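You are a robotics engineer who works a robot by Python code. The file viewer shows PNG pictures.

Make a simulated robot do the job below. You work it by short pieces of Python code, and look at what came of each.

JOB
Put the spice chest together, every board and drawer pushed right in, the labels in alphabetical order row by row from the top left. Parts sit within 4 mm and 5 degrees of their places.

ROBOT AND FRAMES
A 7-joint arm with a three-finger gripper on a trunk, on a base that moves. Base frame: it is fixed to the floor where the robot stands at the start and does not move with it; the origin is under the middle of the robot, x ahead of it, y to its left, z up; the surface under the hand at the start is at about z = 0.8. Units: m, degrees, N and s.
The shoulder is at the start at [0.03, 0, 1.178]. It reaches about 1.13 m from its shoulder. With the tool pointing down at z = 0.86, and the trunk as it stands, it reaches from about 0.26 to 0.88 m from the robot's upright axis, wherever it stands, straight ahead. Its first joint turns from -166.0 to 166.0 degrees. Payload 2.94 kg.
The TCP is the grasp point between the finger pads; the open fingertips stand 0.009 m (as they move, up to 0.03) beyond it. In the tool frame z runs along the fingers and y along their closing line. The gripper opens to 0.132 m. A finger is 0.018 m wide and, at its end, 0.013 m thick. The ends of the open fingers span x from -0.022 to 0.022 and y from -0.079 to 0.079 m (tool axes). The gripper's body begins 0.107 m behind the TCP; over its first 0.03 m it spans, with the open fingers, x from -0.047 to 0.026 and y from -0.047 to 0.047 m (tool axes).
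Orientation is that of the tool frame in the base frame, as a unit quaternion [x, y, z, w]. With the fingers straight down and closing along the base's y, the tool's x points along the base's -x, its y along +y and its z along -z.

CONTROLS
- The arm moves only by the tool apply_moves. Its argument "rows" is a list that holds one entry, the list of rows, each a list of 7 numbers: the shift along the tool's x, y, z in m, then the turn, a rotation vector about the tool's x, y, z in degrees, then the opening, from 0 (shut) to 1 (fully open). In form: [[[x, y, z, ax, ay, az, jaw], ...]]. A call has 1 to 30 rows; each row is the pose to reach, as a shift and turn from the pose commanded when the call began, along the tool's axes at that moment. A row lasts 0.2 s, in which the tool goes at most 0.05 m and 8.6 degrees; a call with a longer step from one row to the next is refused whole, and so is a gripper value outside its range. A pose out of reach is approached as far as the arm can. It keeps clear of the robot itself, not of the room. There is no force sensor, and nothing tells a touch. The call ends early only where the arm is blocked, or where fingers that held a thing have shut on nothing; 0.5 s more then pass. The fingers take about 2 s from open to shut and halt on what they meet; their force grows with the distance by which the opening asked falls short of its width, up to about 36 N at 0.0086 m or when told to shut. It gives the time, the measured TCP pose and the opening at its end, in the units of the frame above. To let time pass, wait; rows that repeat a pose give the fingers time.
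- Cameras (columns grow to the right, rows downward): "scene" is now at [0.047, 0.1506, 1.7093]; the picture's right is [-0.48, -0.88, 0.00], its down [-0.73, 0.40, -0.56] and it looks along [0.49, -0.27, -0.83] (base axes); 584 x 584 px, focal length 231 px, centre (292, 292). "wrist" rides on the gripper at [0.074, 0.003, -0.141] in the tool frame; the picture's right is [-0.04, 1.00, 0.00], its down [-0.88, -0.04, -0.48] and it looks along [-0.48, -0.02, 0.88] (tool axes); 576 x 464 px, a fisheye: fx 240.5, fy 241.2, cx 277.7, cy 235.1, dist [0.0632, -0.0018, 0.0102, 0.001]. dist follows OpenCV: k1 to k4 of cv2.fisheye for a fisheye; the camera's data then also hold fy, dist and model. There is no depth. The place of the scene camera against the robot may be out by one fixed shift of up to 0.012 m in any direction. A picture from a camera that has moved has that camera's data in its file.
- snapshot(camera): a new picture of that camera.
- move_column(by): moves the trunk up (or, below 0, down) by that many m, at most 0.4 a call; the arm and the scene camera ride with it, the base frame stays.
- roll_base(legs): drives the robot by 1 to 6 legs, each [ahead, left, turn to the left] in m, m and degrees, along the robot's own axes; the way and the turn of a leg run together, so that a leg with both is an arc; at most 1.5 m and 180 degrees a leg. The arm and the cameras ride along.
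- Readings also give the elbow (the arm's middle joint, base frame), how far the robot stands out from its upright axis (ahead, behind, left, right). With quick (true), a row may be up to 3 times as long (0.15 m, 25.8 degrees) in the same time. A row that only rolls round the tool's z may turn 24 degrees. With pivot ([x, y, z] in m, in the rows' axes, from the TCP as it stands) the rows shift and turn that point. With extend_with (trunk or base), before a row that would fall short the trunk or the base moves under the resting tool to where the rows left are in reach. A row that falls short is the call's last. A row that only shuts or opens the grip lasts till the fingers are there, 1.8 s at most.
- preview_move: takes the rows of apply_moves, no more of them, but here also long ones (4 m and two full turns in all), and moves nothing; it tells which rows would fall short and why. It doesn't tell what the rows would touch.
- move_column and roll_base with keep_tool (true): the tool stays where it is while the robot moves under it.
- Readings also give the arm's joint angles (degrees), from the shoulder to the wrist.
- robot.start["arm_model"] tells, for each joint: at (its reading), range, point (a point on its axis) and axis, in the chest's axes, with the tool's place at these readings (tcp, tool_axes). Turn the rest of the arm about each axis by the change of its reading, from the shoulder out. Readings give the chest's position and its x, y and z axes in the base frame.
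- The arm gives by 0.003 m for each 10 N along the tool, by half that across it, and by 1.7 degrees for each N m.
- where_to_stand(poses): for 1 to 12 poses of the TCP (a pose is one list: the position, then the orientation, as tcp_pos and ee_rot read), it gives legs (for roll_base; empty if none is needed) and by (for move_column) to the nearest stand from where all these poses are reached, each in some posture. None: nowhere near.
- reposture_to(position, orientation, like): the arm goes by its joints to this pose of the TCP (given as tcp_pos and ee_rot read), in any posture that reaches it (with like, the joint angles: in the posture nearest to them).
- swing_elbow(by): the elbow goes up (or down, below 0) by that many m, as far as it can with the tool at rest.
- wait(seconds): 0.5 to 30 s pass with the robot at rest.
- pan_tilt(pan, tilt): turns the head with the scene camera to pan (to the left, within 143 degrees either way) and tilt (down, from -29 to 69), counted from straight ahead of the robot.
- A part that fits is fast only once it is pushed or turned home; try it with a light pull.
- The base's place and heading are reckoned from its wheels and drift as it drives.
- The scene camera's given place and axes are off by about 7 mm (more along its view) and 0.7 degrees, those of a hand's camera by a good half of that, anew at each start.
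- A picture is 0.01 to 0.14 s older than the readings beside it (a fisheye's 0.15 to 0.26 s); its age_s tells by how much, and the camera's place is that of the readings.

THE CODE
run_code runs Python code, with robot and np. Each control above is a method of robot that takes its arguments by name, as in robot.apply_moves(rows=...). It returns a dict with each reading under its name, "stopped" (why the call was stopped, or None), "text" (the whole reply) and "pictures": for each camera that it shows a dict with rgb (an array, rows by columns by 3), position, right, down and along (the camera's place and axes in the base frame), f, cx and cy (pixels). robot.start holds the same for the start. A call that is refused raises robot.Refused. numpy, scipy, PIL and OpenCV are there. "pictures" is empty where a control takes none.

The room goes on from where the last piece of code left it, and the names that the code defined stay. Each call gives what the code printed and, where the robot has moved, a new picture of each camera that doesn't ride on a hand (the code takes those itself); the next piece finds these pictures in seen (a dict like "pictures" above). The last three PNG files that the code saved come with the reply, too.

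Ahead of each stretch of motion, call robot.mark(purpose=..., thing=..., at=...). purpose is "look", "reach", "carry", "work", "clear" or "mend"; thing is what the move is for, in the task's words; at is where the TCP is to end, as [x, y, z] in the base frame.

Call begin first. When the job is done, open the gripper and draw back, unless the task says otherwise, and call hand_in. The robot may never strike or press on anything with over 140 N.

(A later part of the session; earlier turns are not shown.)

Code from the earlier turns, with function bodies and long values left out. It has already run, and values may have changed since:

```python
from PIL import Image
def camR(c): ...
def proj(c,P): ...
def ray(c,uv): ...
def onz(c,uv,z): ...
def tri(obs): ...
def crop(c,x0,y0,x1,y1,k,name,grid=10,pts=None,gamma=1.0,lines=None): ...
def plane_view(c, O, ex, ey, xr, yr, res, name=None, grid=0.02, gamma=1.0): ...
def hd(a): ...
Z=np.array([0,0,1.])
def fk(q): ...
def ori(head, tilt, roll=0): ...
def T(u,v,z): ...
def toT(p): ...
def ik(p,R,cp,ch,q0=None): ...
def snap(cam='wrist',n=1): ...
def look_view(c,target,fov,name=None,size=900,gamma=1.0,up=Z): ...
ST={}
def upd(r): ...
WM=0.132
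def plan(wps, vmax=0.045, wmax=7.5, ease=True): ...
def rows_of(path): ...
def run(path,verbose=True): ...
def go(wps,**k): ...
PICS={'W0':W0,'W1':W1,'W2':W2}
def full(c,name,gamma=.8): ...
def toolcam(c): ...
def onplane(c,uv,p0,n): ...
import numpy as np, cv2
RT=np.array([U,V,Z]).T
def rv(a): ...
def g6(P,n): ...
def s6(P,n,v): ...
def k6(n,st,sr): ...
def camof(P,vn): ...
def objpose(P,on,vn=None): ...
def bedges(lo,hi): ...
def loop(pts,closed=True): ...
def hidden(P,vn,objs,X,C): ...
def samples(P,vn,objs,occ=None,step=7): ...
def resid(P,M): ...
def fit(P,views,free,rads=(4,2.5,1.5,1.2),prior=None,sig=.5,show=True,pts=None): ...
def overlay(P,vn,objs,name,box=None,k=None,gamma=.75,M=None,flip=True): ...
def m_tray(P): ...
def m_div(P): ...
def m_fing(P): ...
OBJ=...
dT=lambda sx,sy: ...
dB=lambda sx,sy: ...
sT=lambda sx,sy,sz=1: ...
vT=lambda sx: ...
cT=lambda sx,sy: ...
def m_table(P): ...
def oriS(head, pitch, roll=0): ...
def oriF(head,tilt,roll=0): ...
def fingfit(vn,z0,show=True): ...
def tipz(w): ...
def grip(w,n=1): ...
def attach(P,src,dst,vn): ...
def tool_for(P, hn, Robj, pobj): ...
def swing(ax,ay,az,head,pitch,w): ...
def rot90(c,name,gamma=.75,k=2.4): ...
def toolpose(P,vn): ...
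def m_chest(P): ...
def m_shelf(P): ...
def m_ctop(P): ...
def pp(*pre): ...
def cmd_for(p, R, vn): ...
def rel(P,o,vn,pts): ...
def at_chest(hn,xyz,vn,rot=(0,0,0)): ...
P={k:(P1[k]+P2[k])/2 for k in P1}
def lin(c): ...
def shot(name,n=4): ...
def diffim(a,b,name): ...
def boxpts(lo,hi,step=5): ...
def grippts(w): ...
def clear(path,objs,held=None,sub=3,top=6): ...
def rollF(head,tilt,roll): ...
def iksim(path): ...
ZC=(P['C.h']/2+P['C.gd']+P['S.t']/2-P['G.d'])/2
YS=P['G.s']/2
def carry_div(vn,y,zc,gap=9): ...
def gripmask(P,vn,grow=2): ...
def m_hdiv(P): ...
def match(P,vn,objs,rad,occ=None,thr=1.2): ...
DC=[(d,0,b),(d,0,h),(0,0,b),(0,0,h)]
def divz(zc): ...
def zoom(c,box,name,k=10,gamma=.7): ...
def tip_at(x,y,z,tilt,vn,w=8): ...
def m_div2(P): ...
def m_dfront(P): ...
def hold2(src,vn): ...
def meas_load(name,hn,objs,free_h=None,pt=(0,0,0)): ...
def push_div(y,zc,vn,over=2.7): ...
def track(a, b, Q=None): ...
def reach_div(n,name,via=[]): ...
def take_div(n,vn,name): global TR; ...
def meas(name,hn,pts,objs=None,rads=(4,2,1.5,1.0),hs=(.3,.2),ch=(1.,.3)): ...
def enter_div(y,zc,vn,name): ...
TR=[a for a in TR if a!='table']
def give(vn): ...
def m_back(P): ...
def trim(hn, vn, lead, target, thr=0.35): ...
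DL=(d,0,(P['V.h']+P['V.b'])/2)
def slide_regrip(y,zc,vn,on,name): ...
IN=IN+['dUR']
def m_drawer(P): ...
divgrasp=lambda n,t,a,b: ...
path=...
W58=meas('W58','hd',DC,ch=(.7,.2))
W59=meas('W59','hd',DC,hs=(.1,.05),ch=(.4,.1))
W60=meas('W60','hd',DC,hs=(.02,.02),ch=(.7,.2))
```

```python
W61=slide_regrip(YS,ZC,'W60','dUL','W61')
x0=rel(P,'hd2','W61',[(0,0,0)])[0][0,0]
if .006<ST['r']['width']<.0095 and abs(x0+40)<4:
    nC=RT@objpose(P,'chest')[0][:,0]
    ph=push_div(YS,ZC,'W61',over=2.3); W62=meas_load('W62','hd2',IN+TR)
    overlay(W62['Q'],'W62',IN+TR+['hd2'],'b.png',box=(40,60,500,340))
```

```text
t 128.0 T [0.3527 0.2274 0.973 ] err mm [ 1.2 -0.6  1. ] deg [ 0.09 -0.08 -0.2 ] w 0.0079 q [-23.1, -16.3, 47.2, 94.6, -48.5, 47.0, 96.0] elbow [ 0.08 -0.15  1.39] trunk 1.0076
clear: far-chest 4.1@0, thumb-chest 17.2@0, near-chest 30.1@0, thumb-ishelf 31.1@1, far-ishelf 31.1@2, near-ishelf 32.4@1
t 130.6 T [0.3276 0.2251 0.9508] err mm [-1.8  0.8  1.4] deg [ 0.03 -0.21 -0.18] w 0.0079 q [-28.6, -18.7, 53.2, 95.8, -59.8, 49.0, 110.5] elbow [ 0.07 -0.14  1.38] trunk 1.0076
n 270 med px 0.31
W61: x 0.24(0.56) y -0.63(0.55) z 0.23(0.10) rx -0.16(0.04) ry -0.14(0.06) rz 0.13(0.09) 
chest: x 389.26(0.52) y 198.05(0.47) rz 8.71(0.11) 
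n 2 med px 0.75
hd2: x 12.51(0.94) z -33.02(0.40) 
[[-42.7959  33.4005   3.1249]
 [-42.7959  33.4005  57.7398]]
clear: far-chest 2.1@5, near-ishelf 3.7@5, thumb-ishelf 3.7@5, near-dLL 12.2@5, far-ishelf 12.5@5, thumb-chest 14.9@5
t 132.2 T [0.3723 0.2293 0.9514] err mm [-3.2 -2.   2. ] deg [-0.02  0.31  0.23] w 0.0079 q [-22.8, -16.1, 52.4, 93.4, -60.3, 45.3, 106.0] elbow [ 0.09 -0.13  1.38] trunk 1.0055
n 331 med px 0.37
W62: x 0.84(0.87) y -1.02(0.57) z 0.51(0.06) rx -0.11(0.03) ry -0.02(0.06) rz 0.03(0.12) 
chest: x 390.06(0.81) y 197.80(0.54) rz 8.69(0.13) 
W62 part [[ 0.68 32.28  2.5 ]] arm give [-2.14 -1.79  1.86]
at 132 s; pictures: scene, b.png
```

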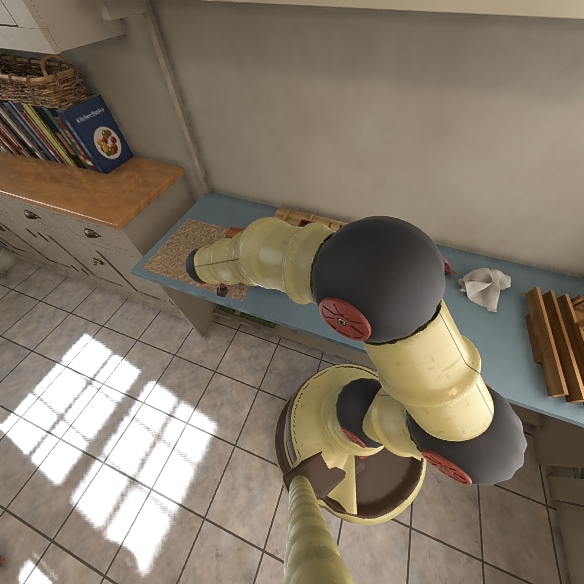

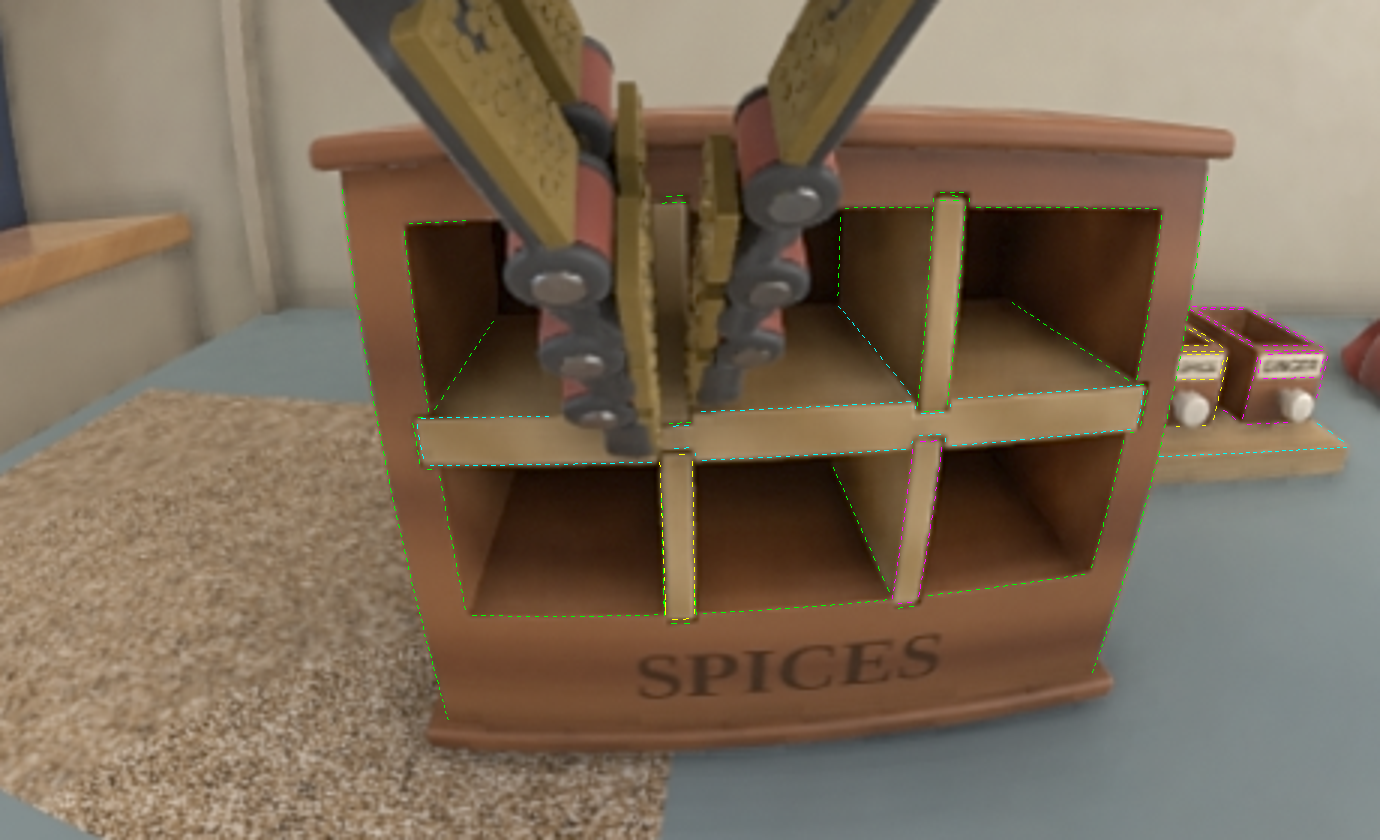

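```python
xs=rel(W62['Q'],'hd2','W62',[(0,0,0)])[0][0,0]; pn=ph+nC*(xs-1.5)/1000; R=ST['cR']
r=run([(pn+nC*.0012,R,0),(pn+nC*.0012,R,.018/WM)])
s6(P,'dUL',(1.3,YS,divz(ZC)-.8,0,0,0)); IN=IN+['dUL']; P['chest.x']=389.6
def drgrasp(n,tilt,a=14,b=-28,dy=0):
    R,p=objpose(P,n); Rg=oriF(np.degrees(np.arctan2(R[1,0],R[0,0])),tilt)
    return RT@(p+R@np.array([a,dy,P['D.h']+b]))/1000-Rg[:,2]*tipz(56)/1000,Rg
pg,Rg=cmd_for(*drgrasp('ginger',33,dy=-.5),'W56')
robot.mark(purpose='reach',thing='GINGER drawer',at=list(pg))
path=plan([(ST['cp']-nC*.04+Z*.003,None,None),(T(.365,.01,.945),oriF(6,37),.05),(pg-Rg[:,2]*.05,Rg,.064)]); clear(path,['chest','ishelf']+TR)
print(len(path),robot.preview_move(rows=[rows_of(path+[(pg,Rg,.5)])])['text'])
r=run(path); W63=shot('W63'); fit(P,{'W63':TR},k6('W63',1.5,.3),rads=(4,2,1.2)); overlay(P,'W63',TR,'b.png',box=(40,60,520,340))
pg,Rg=cmd_for(*drgrasp('ginger',33,dy=-.5),'W63'); path=plan([(pg,Rg,None)],vmax=.02); clear(path,TR)
```

```text
t 133.3 T [0.3744 0.2312 0.9514] err mm [0.9 0.1 2. ] deg [-0.06  0.29  0.33] w 0.0176 q [-22.8, -16.2, 52.4, 93.4, -60.2, 45.2, 106.0] elbow [ 0.09 -0.13  1.38] trunk 1.0066
clear: thumb-ishelf 5.1@0, near-ishelf 5.6@0, far-chest 6.5@0, far-ishelf 10.4@0, thumb-ginger 17.9@12, far-ginger 18.0@12
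13 every row is in reach
t 137.3 T [ 0.56   -0.1174  0.9012] err mm [-2.2  0.4  0.6] deg [-0.27  0.06 -0.18] w 0.0631 q [32.4, -16.4, 41.0, 113.6, -42.6, 13.4, 56.0] elbow [ 0.12 -0.21  1.41] trunk 1.007
n 350 med px 0.25
W63: x -0.17(0.21) y 0.78(0.12) z -0.31(0.18) rx -0.12(0.03) ry -0.08(0.06) rz -0.06(0.05) 
clear: far-allspice 1.7@2, near-allspice 1.9@3, far-ginger 2.6@3, near-ginger 2.7@3, thumb-ginger 4.6@1, near-tray 8.4@3
at 137 s; pictures: scene, b.png
```

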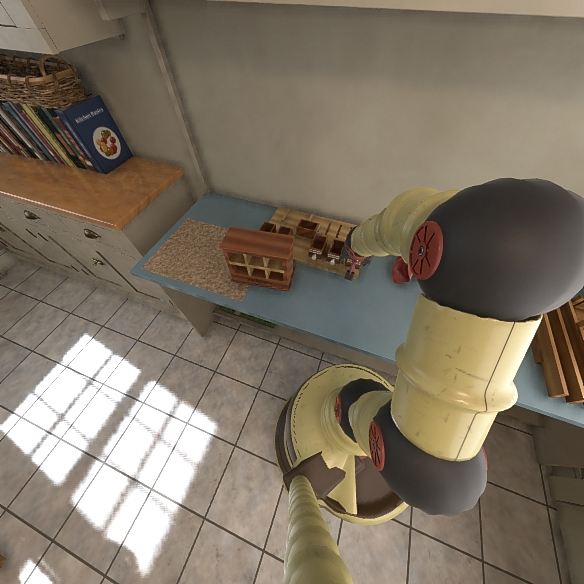

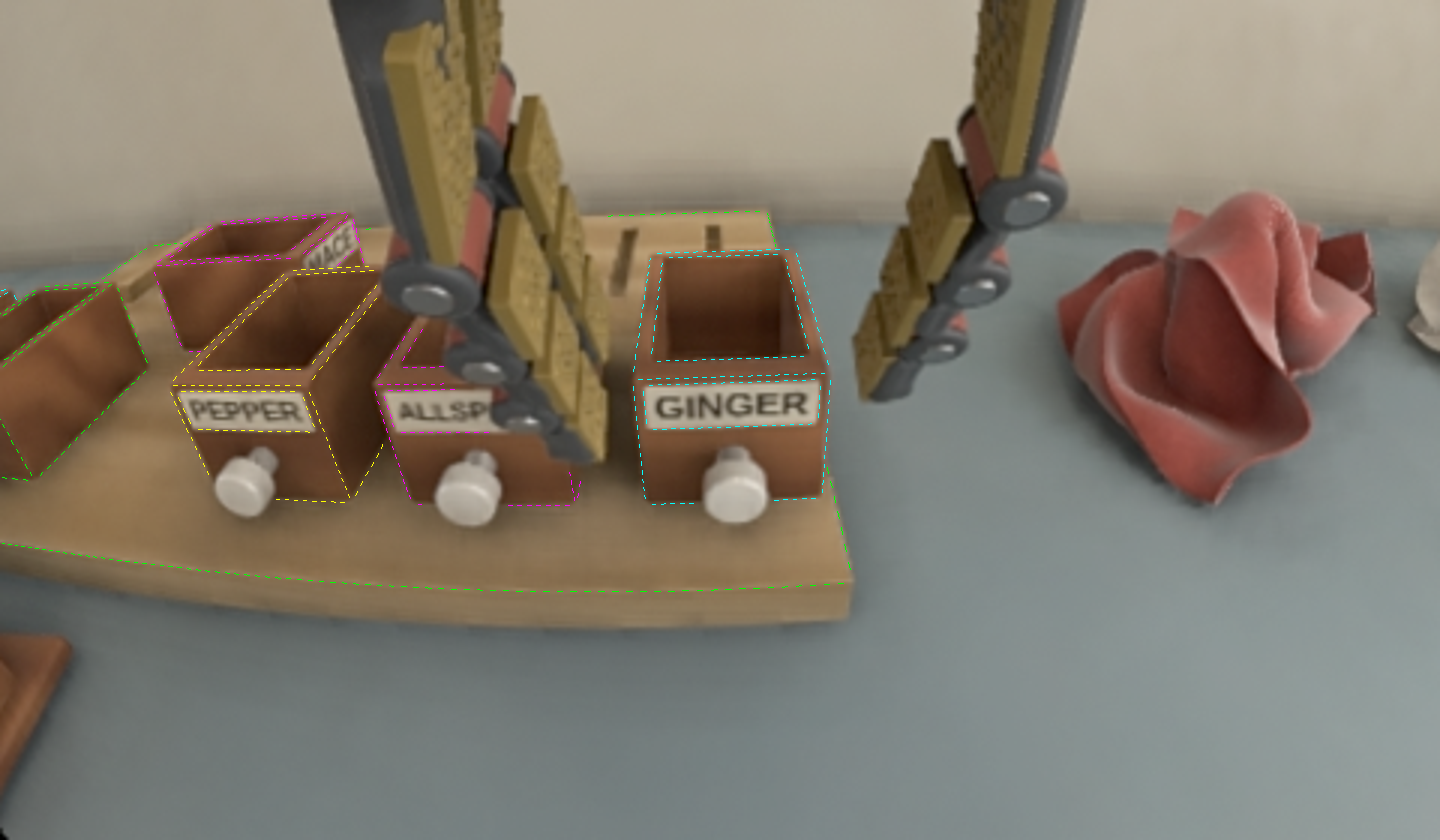

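```python
YC=(P['C.w']/2+YS+4.05)/2; ZD=(P['C.h']/2+P['S.t']/2)/2-.1; dd_,dh=P['D.d'],P['D.h']; dw=P['D.w']/2; print(YC,ZD)
RC=[(dd_,dw,0),(dd_,-dw,0),(dd_,dw,dh),(dd_,-dw,dh),(0,0,0)]; RL=(dd_,0,dh/2)
def take_dr(n,vn,name,tilt,**k):
    global TR
    pg,Rg=cmd_for(*drgrasp(n,tilt,**k),vn); path=plan([(pg,Rg,None)],vmax=.02); clear(path,TR+['chest'])
    r=run(path+[(pg,Rg,.044/WM)]); c=shot(name); TR=[a for a in TR if a!=n]
    fit(P,{name:TR},k6(name,1.5,.3),rads=(4,2,1.2),show=False)
    attach(P,n,'hr',name); fit(P,{name:['hr']},k6('hr',2,1),rads=(4,2,1.2)); return r
def carry_dr(vn,y,zc,via,gap=5):
    z=zc-dh/2; p=ST['cp']; R=ST['cR']; j=ST['jaw']
    pe,Re=at_chest('hr',(-dd_-gap,y,z),vn); pm,_=at_chest('hr',(-dd_-gap-28,y-1,z+.5),vn)
    robot.mark(purpose='carry',thing=THING,at=list(at_chest('hr',(-36,y,z),None)[0]))
    pre=[(p+Z*.008,R,j)]; sv=dict(ST); ST['cp']=pre[-1][0]
    path=plan(via(toT(p),toT(pm),Re)+[(pm,Re,None)])
    ST['cp'],ST['cR']=pm,Re; path+=plan([(pe,Re,None)],vmax=.015); ST.update(sv)
    return pre+path
THING='GINGER drawer'
r=take_dr('ginger','W63','W64',33,dy=-.2); overlay(P,'W64',TR+['hr'],'b.png',box=(40,60,520,340))
path=carry_dr('W51',-YC,ZD,lambda s,m,Re:[(T(s[0]-.03,s[1],s[2]+.045),None,None),(T(.29,.0,m[2]-.005),Re,None)])
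print(len(path),robot.preview_move(rows=[rows_of(path)])['text']); clear(path[1:],IN+TR,'hr',top=8)
```

```text
66.45876435701592 31.714156919606133
clear: far-allspice 1.4@2, near-allspice 1.6@3, far-ginger 2.9@3, near-ginger 3.0@3, thumb-ginger 4.5@1, near-tray 8.4@3
t 139.5 T [ 0.5913 -0.12    0.864 ] err mm [ 0.3 -1.5  2.3] deg [-0.13 -0.11 -0.14] w 0.0563 q [33.9, -13.8, 49.1, 105.8, -50.8, 10.5, 63.3] elbow [ 0.16 -0.2   1.38] trunk 1.0095
n 65 med px 0.19
hr: x 2.87(0.50) y 0.00(0.24) z -47.65(0.27) rx 0.19(0.36) ry -0.47(0.16) rz 0.17(0.31) 
15 every row is in reach
clear: far-allspice 5.7@0, held-tray 5.9@0, held-chest 6.0@13, near-allspice 6.9@0, held-dUR 7.2@13, held-ishelf 7.3@13, held-dLR 15.0@13, near-tray 16.7@0
at 140 s; pictures: scene, b.png
```

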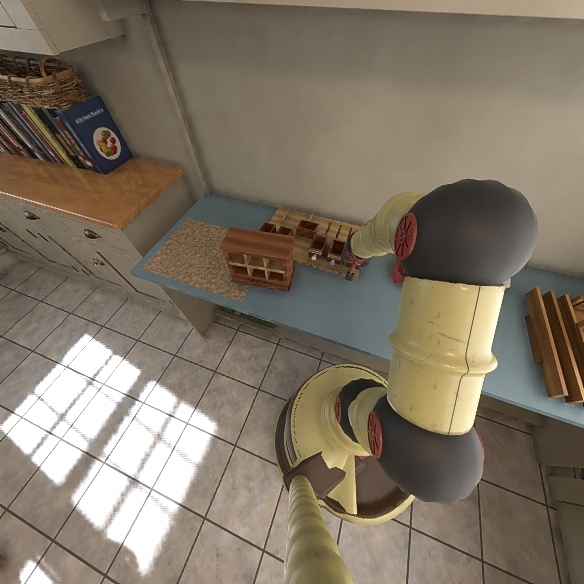

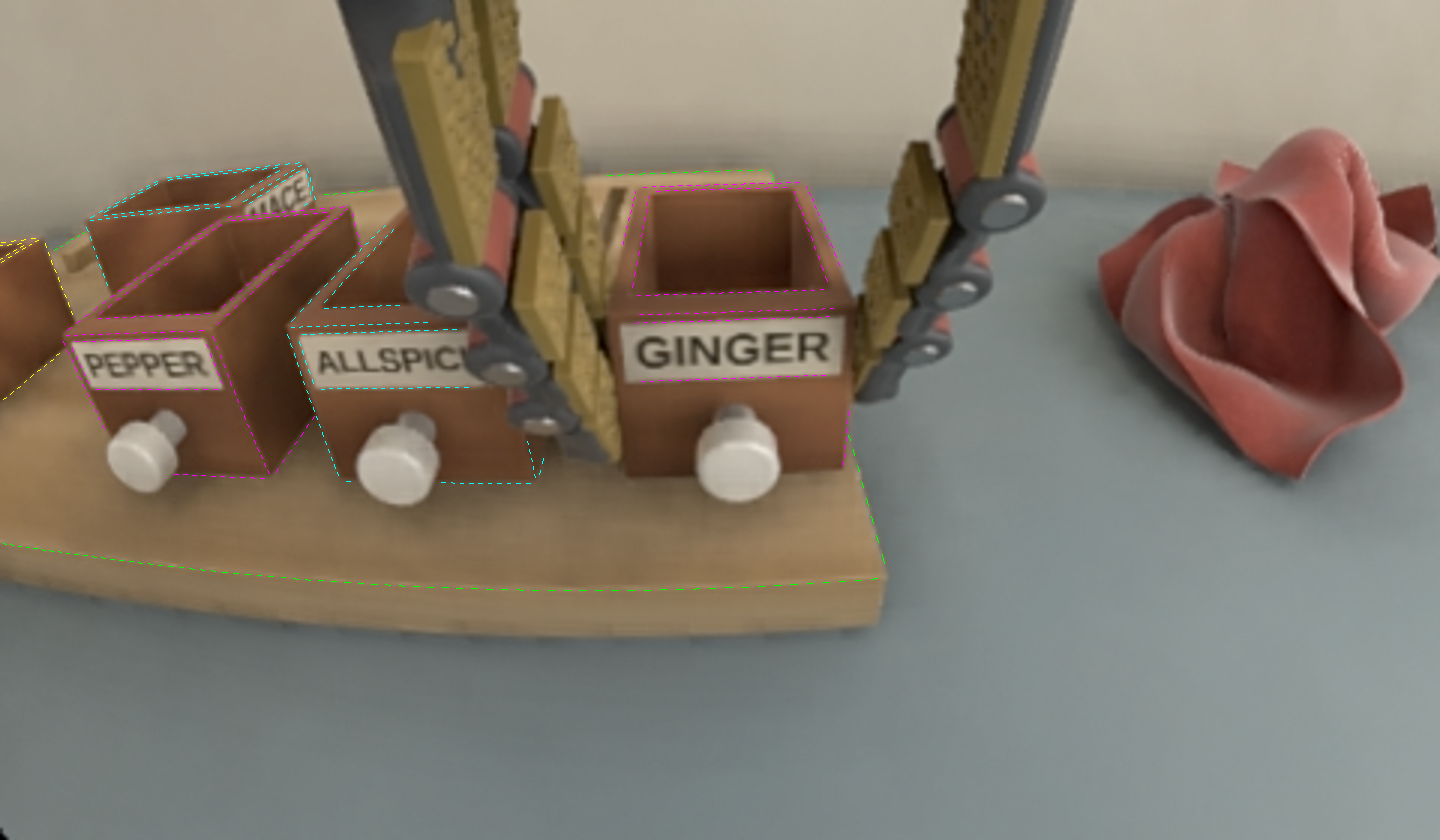

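```python
r=run(path); W65=meas('W65','hr',RC,hs=(1,.5),ch=(.7,.2)); overlay(P,'W65',IN+TR+['hr'],'a.png',box=(90,110,440,340))
def want(y,zc): print('cell y',y+29,y-29,'z',zc-24.95,zc+24.95)
want(-YC,ZD)
```

```text
t 143.7 T [0.3031 0.1174 0.9731] err mm [-1.1 -1.1  1.9] deg [-0.27  0.12 -0.18] w 0.0563 q [-22.5, -26.4, 37.9, 115.4, -42.2, 45.5, 92.1] elbow [ 0.05 -0.24  1.42] trunk 1.0048
n 180 med px 0.19
W65: x 0.65(0.55) y 0.11(0.57) z 0.67(0.25) rx -0.27(0.06) ry -0.16(0.09) rz -0.08(0.09) 
hr: x 2.92(0.58) y -0.21(0.24) z -47.73(0.31) rx 0.17(0.31) ry -0.33(0.15) rz 0.21(0.29) 
chest: x 389.80(0.53) y 197.76(0.48) rz 8.83(0.15) 
[[ -5.91 -38.18   8.59]
 [ -6.16 -94.19   8.51]
 [ -5.76 -38.25  56.2 ]
 [ -6.01 -94.26  56.12]
 [-94.15 -65.79   8.84]] [ 0.09  0.19 -0.26]
cell y -37.45876435701592 -95.45876435701592 z 6.764156919606133 56.66415691960613
at 144 s; pictures: scene, a.png
```

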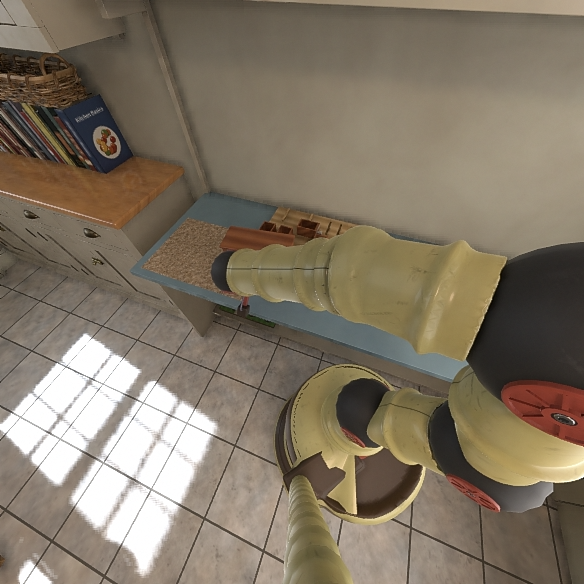

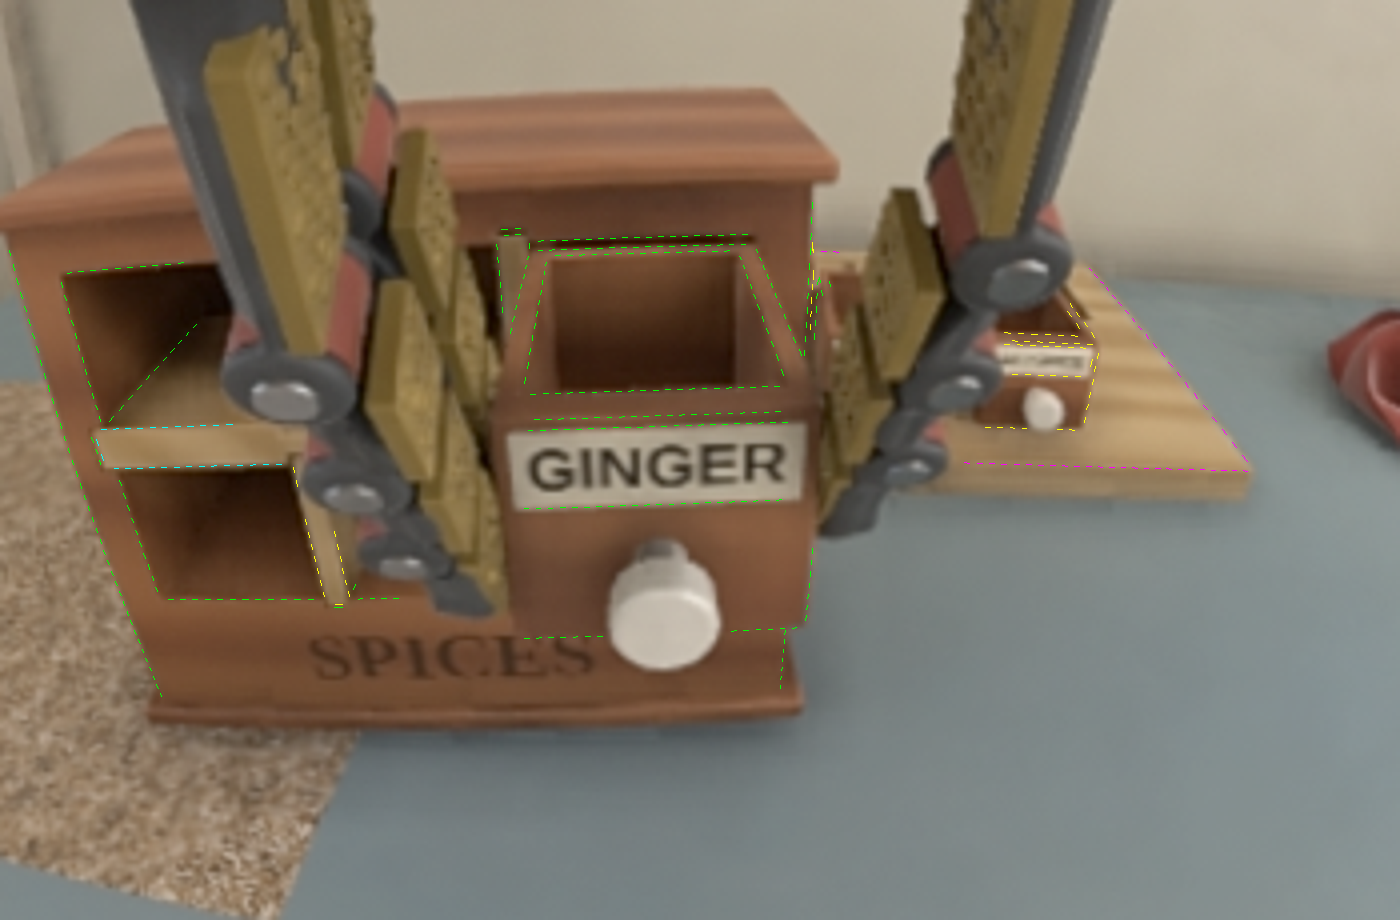

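```python
OBJ['hr']['boost']=2
r=run([trim('hr','W65',RL,(-1.0,-YC+.5,ZD))+(ST['jaw'],)])
W66=meas('W66','hr',RC,hs=(.3,.15),ch=(.4,.1)); want(-YC,ZD); zoom(W66,(225,235,325,300),'a.png',12)
```

```text
t 144.5 T [0.3084 0.1206 0.9703] err mm [-0.7  1.2 -0.3] deg [-0.23 -0.01 -0.19] w 0.0563 q [-21.8, -25.8, 38.1, 115.0, -42.5, 45.0, 91.8] elbow [ 0.05 -0.24  1.42] trunk 1.0048
n 182 med px 0.25
W66: x 1.17(0.41) y 0.39(0.42) z -0.54(0.22) rx -0.33(0.06) ry 0.01(0.08) rz -0.04(0.07) 
hr: x 2.97(0.23) y -0.21(0.11) z -47.72(0.12) rx 0.18(0.12) ry -0.30(0.07) rz 0.18(0.12) 
chest: x 389.72(0.36) y 197.77(0.34) rz 8.87(0.09) 
[[  0.07 -37.06   6.1 ]
 [ -0.22 -93.07   6.03]
 [  0.32 -37.12  53.71]
 [  0.03 -93.13  53.64]
 [-88.18 -64.62   6.53]] [ 0.07  0.3  -0.29]
cell y -37.45876435701592 -95.45876435701592 z 6.764156919606133 56.66415691960613
at 145 s; pictures: scene, a.png
```

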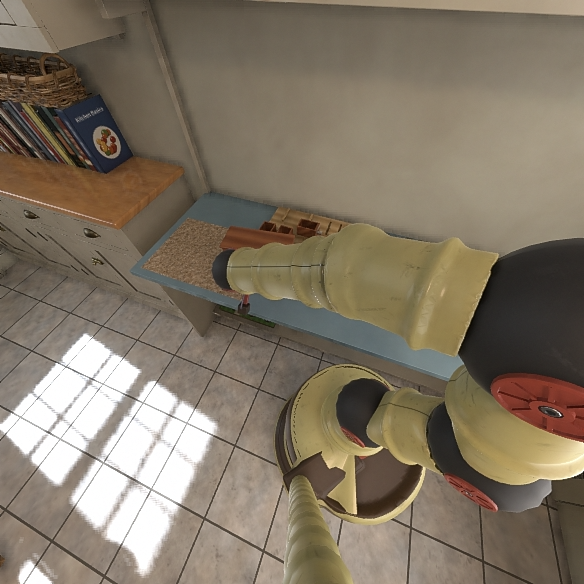

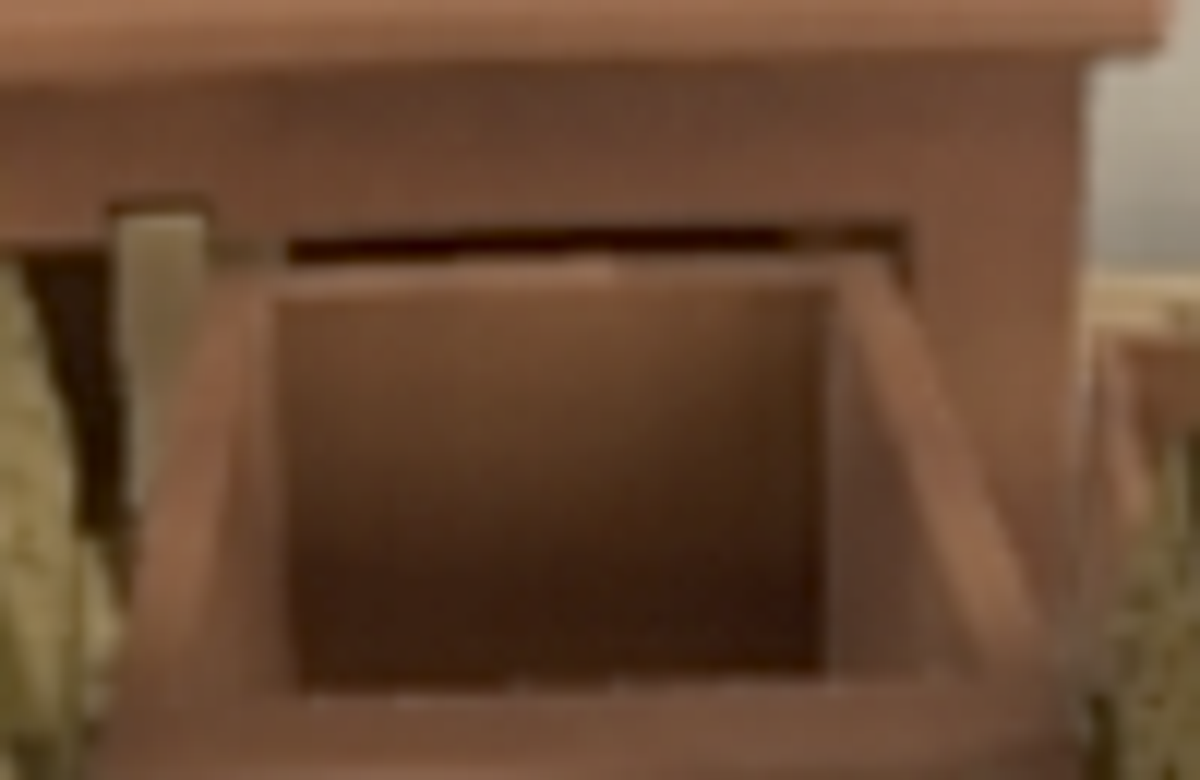

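```python
robot.mark(purpose='work',thing=THING,at=list(at_chest('hr',(-36,-YC,ZD-dh/2),None)[0]))
r=run([trim('hr','W66',RL,(x,-YC+.1,ZD-.2))+(ST['jaw'],) for x in (-.3,1.5,4.5)])
W67=meas('W67','hr',RC,hs=(.1,.05),ch=(.7,.2)); want(-YC,ZD); zoom(W67,(225,235,325,300),'a.png',12)
clear(plan([at_chest('hr',(-36,-YC,ZD-dh/2-.6),'W67')+(None,)],vmax=.015),IN,top=4)
```

```text
t 145.6 T [0.3128 0.1182 0.9719] err mm [-0.9 -0.7 -0.3] deg [-0.27  0.12 -0.18] w 0.0563 q [-21.0, -25.8, 37.9, 115.0, -42.3, 44.7, 91.0] elbow [ 0.05 -0.24  1.41] trunk 1.0048
n 196 med px 0.27
W67: x 0.76(0.54) y -0.19(0.58) z -0.15(0.28) rx -0.38(0.07) ry 0.07(0.09) rz -0.02(0.09) 
hr: x 2.98(0.08) y -0.21(0.06) z -47.66(0.06) rx 0.18(0.05) ry -0.32(0.05) rz 0.18(0.05) 
chest: x 389.74(0.53) y 197.79(0.48) rz 8.90(0.15) 
[[  3.61 -39.33   7.92]
 [  3.3  -95.34   7.91]
 [  3.93 -39.34  55.53]
 [  3.62 -95.35  55.52]
 [-84.65 -66.85   8.51]] [ 0.01  0.38 -0.32]
cell y -37.45876435701592 -95.45876435701592 z 6.764156919606133 56.66415691960613
clear: far-dUR 5.5@4, far-chest 11.5@4, thumb-chest 15.2@4, near-dUR 27.3@4
at 146 s; pictures: scene, a.png
```

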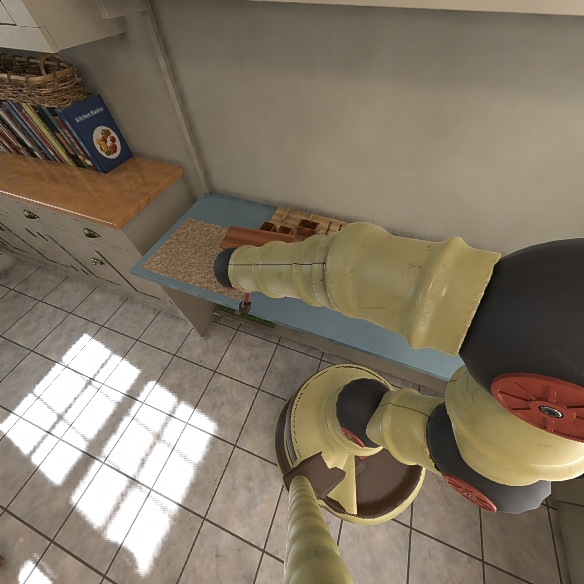

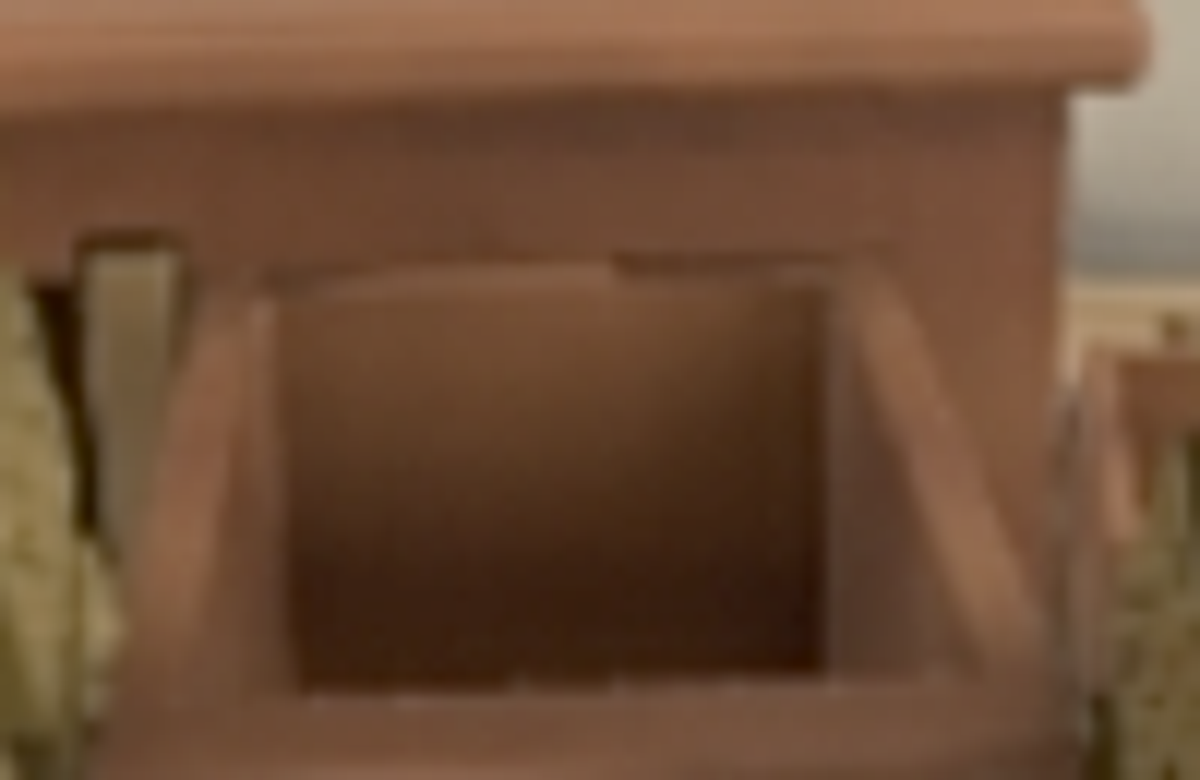

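```python
def to_knob(y,zc,vn,on,name,xin=-35,tilt=35):
    j=ST['jaw']; zf=zc-24.95
    path=plan([at_chest('hr',(xin,y,zc-dh/2-.6),vn)+(None,)],vmax=.016)
    p1,R1,_=path[-1]; path+=[(p1,R1,.064/WM)]
    sv=dict(ST); ST['cp'],ST['cR'],ST['jaw']=p1,R1,.064/WM
    p,R=tip_at(xin-20.8,y,zf+11.8,tilt,vn,18)
    path+=plan([(p,R,None)],vmax=.025); ST.update(sv); clear(path,IN,top=4)
    run(path+[(p,R,.014/WM)]); c=shot(name)
    OBJ[on]=dict(m=m_drawer,parent='chest',boost=1.5); s6(P,on,(xin,y,zf,0,0,0))
    fit(P,{name:IN+TR+[on]},{**k6(name,1,.25),'chest.x':.7,'chest.y':.7,'chest.rz':.2,on+'.x':3,on+'.y':1,on+'.z':.6,on+'.ry':.7,on+'.rz':.7},rads=(4,2,1.2)); attach(P,on,'hk',name); return c
def push_dr(vn,name,over=2.0):
    global nC; nC=RT@objpose(P,'chest')[0][:,0]
    x0=rel(P,'hk',vn,[(0,0,P['D.kz'])])[0][0,0]; p=ST['cp'].copy(); R=ST['cR']; D=(1.2-x0)/1000; j=ST['jaw']
    path=plan([(p+nC*(D-.004),R,None)],vmax=.014)+[(p+nC*(D+e/1000),R,j) for e in (0,over)]
    clear(path[:-1],IN,top=4); run(path); c=meas_load(name,'hk',IN+TR,{'hk.x':1,'hk.z':.5},pt=(0,0,P['D.kz']))
    xs=rel(c['Q'],'hk',name,[(0,0,P['D.kz'])])[0][0,0]; return p+nC*(xs-x0)/1000
W68=to_knob(-YC,ZD,'W67','iG','W68'); overlay(P,'W68',IN+TR+['iG'],'a.png',box=(70,110,480,340))
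```

```text
clear: far-dUR 4.5@5, far-chest 10.6@5, thumb-chest 14.2@5, near-dUR 26.3@5
t 149.8 T [0.3286 0.1215 0.9574] err mm [-0.1  0.3 -0. ] deg [-0.18 -0.08  0.1 ] w 0.0174 q [-20.0, -25.9, 41.2, 114.5, -48.5, 41.7, 95.4] elbow [ 0.06 -0.23  1.41] trunk 1.0048
n 232 med px 0.25
W68: x 1.31(0.49) y -0.47(0.51) z 0.02(0.18) rx -0.13(0.06) ry -0.13(0.07) rz 0.15(0.09) 
chest: x 389.85(0.49) y 197.56(0.43) rz 8.81(0.11) 
iG: x -35.38(1.36) y -66.46(1.00) z 6.57(0.45) ry -0.15(0.65) rz -0.01(0.70)
at 150 s; pictures: scene, a.png
```

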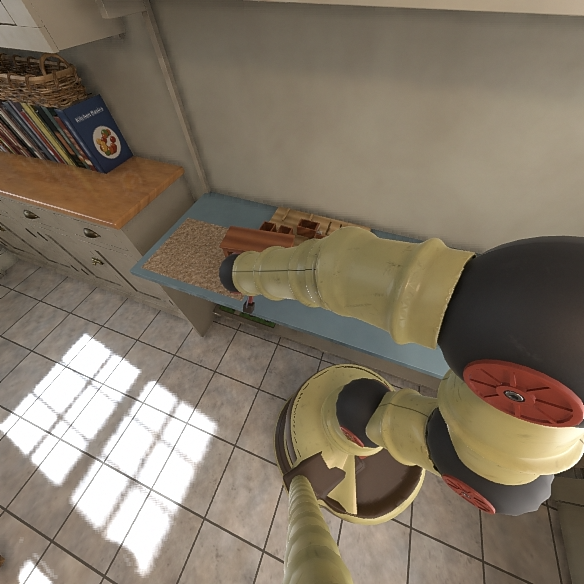

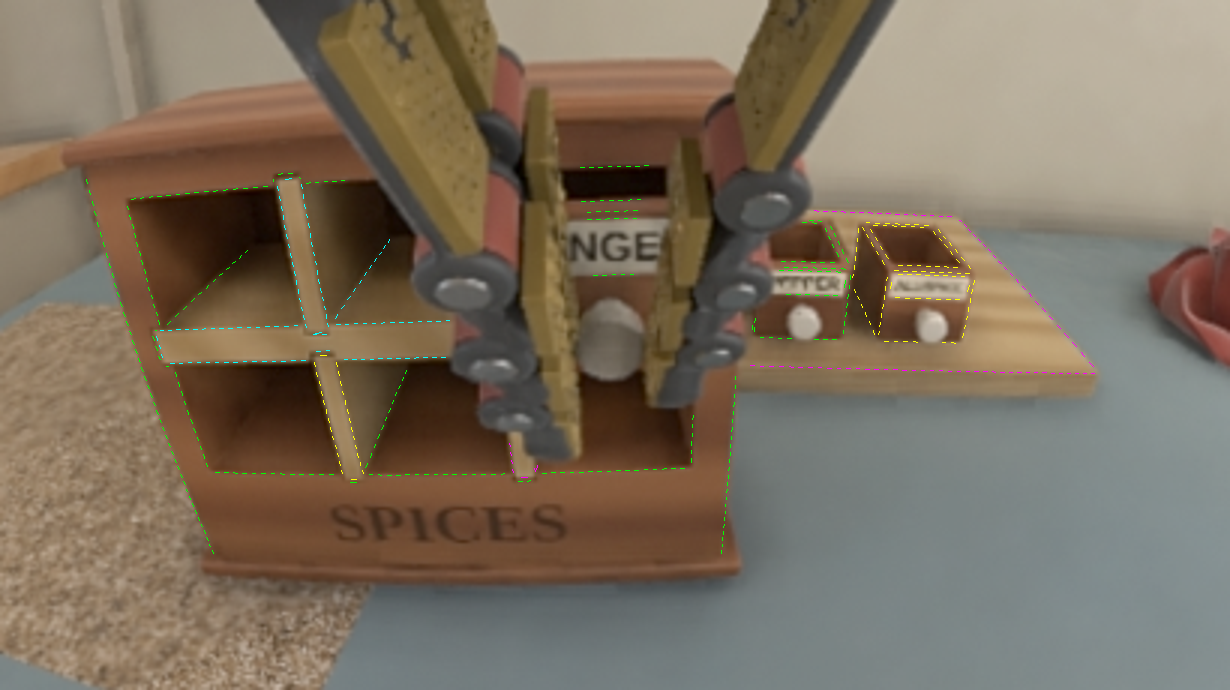

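```python
pn=push_dr('W68','W69',over=2.5); W69=PICS['W69']; R=ST['cR']; j=ST['jaw']
overlay(W69['Q'],'W69',IN+TR+['hk'],'a.png',box=(70,110,480,340))
r=run([(pn+nC*e/1000,R,j) for e in (0,-2.8)]); W70=meas_load('W70','hk',IN+TR,{'hk.x':1,'hk.z':.5},pt=(0,0,P['D.kz'])); track('W69','W70')
A=np.hstack([PICS[v]['rgb'][180:305,252:308][::-1,::-1] for v in ('W68','W69','W70')]); Image.fromarray((255*(A/255.)**.7).astype(np.uint8)).resize((1344,1000),Image.BICUBIC).save('c.png')
```

```text
clear: far-dUR 8.9@4, thumb-chest 15.7@4, far-chest 15.7@4, thumb-ishelf 22.4@4
t 151.3 T [0.3661 0.1273 0.9574] err mm [-1.2  0.   0. ] deg [-0.11 -0.06  0.25] w 0.0174 q [-14.6, -23.1, 40.8, 112.0, -48.4, 38.5, 90.8] elbow [ 0.06 -0.21  1.41] trunk 1.0031
n 297 med px 0.24
W69: x 1.45(0.60) y -0.54(0.51) z 0.04(0.11) rx -0.17(0.05) ry 0.02(0.06) rz -0.01(0.10) 
chest: x 390.23(0.65) y 197.49(0.45) rz 8.61(0.12) 
hk: x 35.22(0.81) z -35.08(0.31) 
W69 part [[  1.54 -67.24  25.48]] arm give [-0.48 -1.2   0.14]
t 152.2 T [0.3623 0.126  0.9582] err mm [-0.1 -0.5  0.8] deg [-0.08 -0.06  0.14] w 0.0174 q [-15.2, -23.6, 41.1, 112.3, -48.8, 38.8, 91.7] elbow [ 0.07 -0.21  1.41] trunk 1.004
n 289 med px 0.31
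W70: x 2.41(0.60) y -0.69(0.51) z -0.90(0.12) rx -0.09(0.06) ry -0.03(0.06) rz 0.06(0.11) 
chest: x 390.44(0.65) y 197.41(0.45) rz 8.76(0.12) 
hk: x 35.25(0.81) z -35.00(0.32) 
W70 part [[ -0.21 -67.75  25.54]] arm give [ 3.02 -1.81  0.03]
W69 W70 hand vs room [-1.29 -0.34 -0.09  0.05 -0.14 -0.04] hand vs chest [-0.88 -0.33  0.03  0.01  0.07 -0.01] chest moved [-0.41 -0.01 -0.12  0.05 -0.21 -0.03] (np.int64(293), np.int64(61), np.int64(39), np.int64(92))
at 152 s; pictures: scene, a.png, c.png
```

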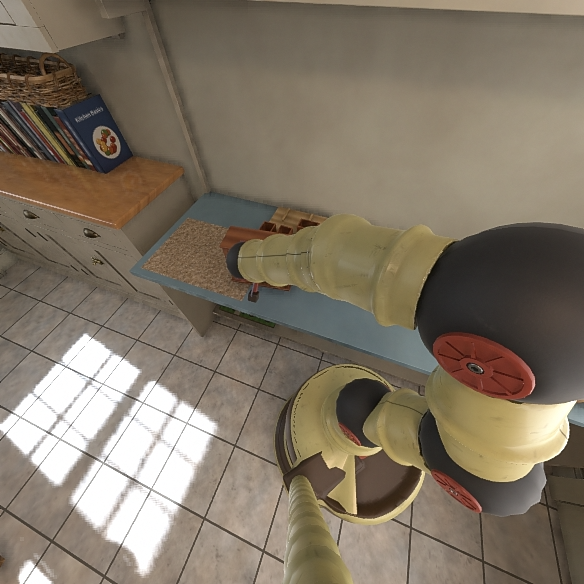

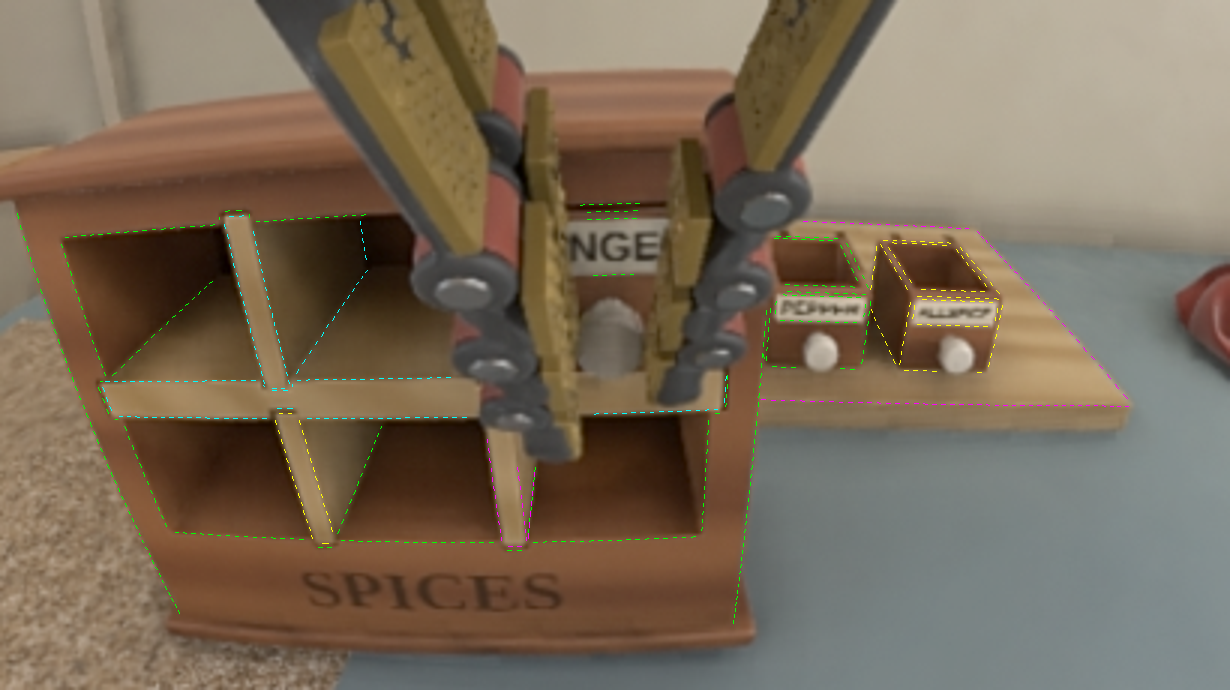

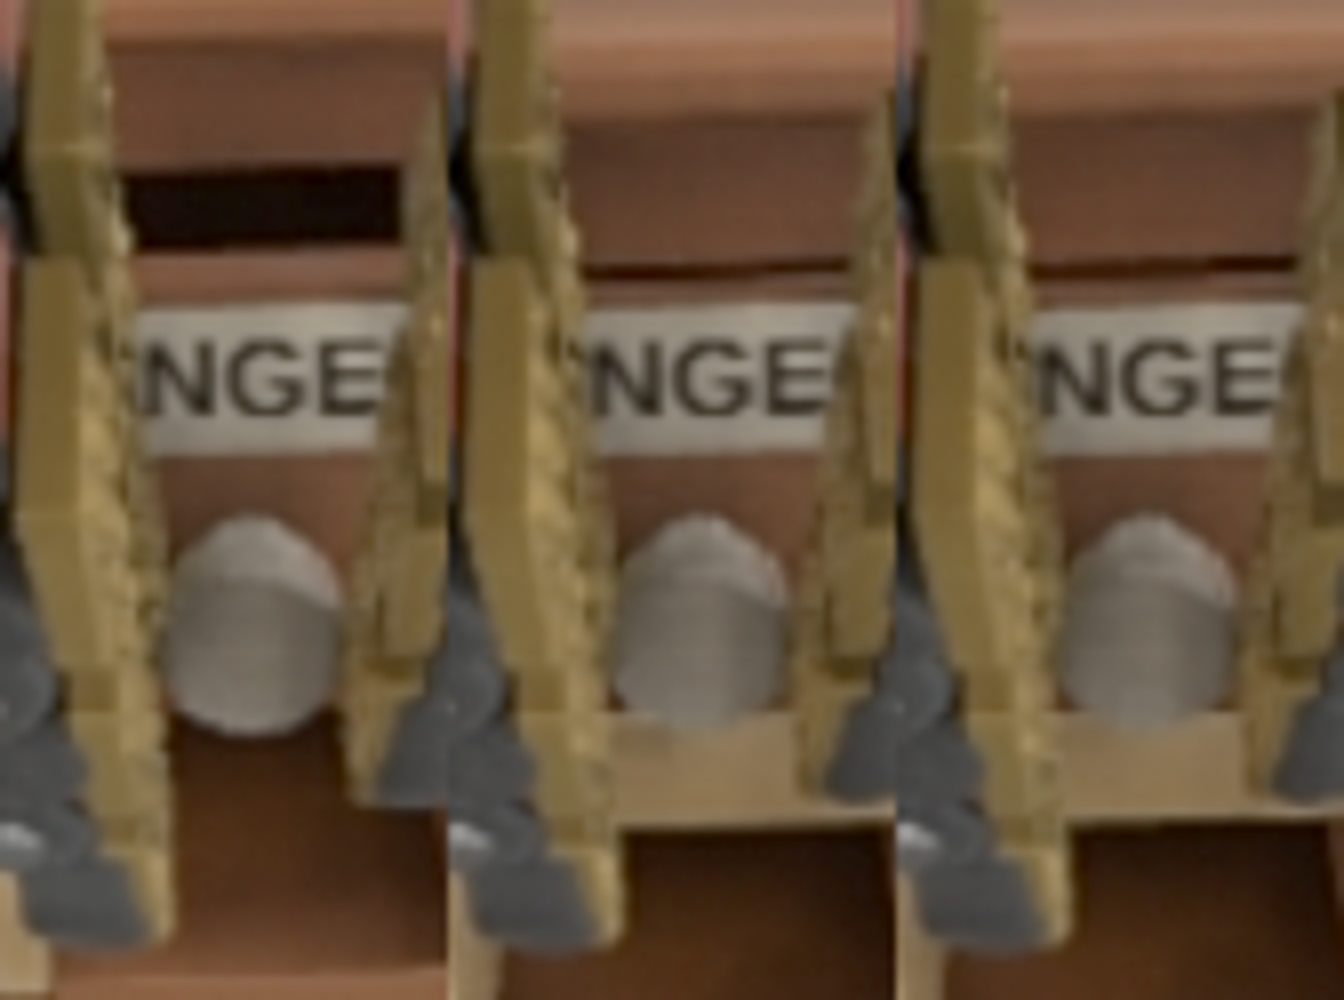

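```python
def let_go(pn,on,y,zc,repush=False):
    global IN
    R=ST['cR']; j=ST['jaw']
    if repush: run([(pn+nC*.0025,R,j)]*2)
    robot.mark(purpose='clear',thing=THING,at=list(pn-nC*.035))
    run([(pn+nC*.0008,R,j),(pn+nC*.0008,R,.027/WM)]); s6(P,on,(1.2,y,zc-24.95,0,0,0)); IN=IN+[on]
def reach_dr(n,name,tilt,via,dy=-.2,back=.05,w=.064,**k):
    pg,Rg=cmd_for(*drgrasp(n,tilt,dy=dy,**k),'W63')
    robot.mark(purpose='reach',thing=THING,at=list(pg))
    path=plan([(ST['cp']-nC*.035+Z*.003,None,.03)]+via+[(pg-Rg[:,2]*back,Rg,w)]); clear(path[1:],IN+TR)
    print(len(path),robot.preview_move(rows=[rows_of(path+[(pg,Rg,.5)])])['text']); return path
def arrive(path,name,n,tilt,dy=-.2,**k):
    run(path); c=shot(name); fit(P,{name:TR},k6(name,1.5,.3),rads=(4,2,1.2))
    Q=dict(P); fit(Q,{name:TR},{**k6(name,1.5,.3),n+'.x':2,n+'.y':2,n+'.rz':1},rads=(2,1.2),show=False); print(n,'shift',(g6(Q,n)-g6(P,n)).round(2))
    overlay(P,name,TR,'b.png',box=(40,60,520,340))
    pg,Rg=cmd_for(*drgrasp(n,tilt,dy=dy,**k),name); clear(plan([(pg,Rg,None)],vmax=.02),TR+['chest']); return c
let_go(pn,'iG',-YC,ZD,True); THING='ALLSPICE drawer'
path=reach_dr('allspice','W71',33,[(T(.36,-.005,.945),oriF(5,34),.05)])
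```

```text
t 152.7 T [0.3655 0.1265 0.9577] err mm [-2.2 -0.8  0.3] deg [-0.04  0.1   0.29] w 0.0174 q [-14.5, -23.2, 40.9, 112.1, -48.4, 38.4, 90.8] elbow [ 0.06 -0.22  1.41] trunk 1.0037
t 153.8 T [0.3654 0.1259 0.957 ] err mm [-0.6 -1.1 -0.4] deg [-0.14  0.16 -0.23] w 0.0267 q [-14.7, -23.0, 40.9, 111.8, -48.3, 38.9, 91.3] elbow [ 0.06 -0.21  1.41] trunk 1.0042
clear: far-iG -1.2@0, near-iG 13.3@0, thumb-iG 15.0@0, far-dUR 16.2@0, far-allspice 19.5@8, thumb-allspice 19.6@8
10 every row is in reach
at 154 s; pictures: scene
```

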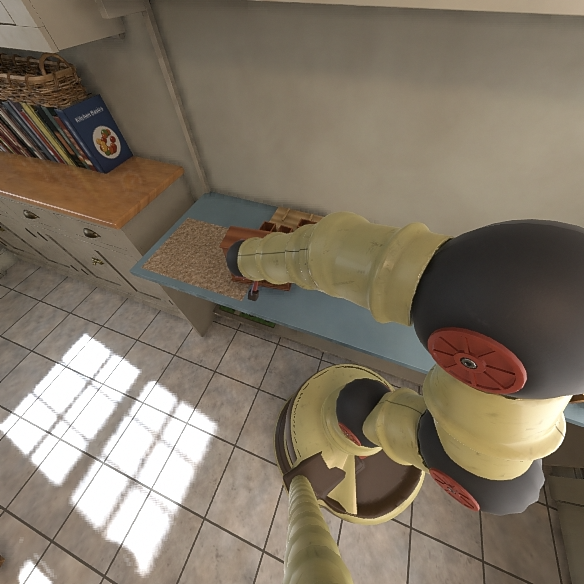

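```python
def reach_dr(n,name,tilt,via,dy=-.2,back=.05,w=.064,**k):
    pg,Rg=cmd_for(*drgrasp(n,tilt,dy=dy,**k),'W63')
    robot.mark(purpose='reach',thing=THING,at=list(pg))
    pre=[(ST['cp']-nC*x,ST['cR'],ST['jaw']) for x in (.018,.042)]; sv=dict(ST); ST['cp']=pre[-1][0]
    path=pre+plan(via+[(pg-Rg[:,2]*back,Rg,w)]); ST['cp']=pre[-1][0]; clear(path[2:],IN+TR); ST.update(sv)
    print(len(path),robot.preview_move(rows=[rows_of(path+[(pg,Rg,.5)])])['text']); return path
path=reach_dr('allspice','W71',33,[(T(.36,-.005,.945),oriF(5,34),.05)])
W71=arrive(path,'W71','allspice',33)
```

```text
clear: far-allspice 19.5@8, thumb-allspice 19.6@8, far-pepper 20.5@8, near-allspice 20.5@8, near-pepper 21.4@8, far-iG 22.6@0
11 every row is in reach
t 157.1 T [ 0.5628 -0.0434  0.9061] err mm [-0.2 -2.9  2.5] deg [-0.1   0.15 -0.1 ] w 0.0643 q [22.5, -13.4, 41.0, 108.5, -46.4, 19.4, 67.6] elbow [ 0.14 -0.19  1.4 ] trunk 1.004
n 310 med px 0.18
W71: x 1.62(0.16) y -0.61(0.13) z 0.43(0.16) rx -0.17(0.04) ry 0.01(0.06) rz -0.07(0.05) 
allspice shift [ 0.17  0.33  0.    0.    0.   -0.13]
clear: far-pepper -0.8@3, thumb-allspice 2.4@3, near-pepper 3.2@3, far-allspice 3.9@1, near-allspice 4.6@2, near-tray 7.1@3
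at 157 s; pictures: scene, b.png
```

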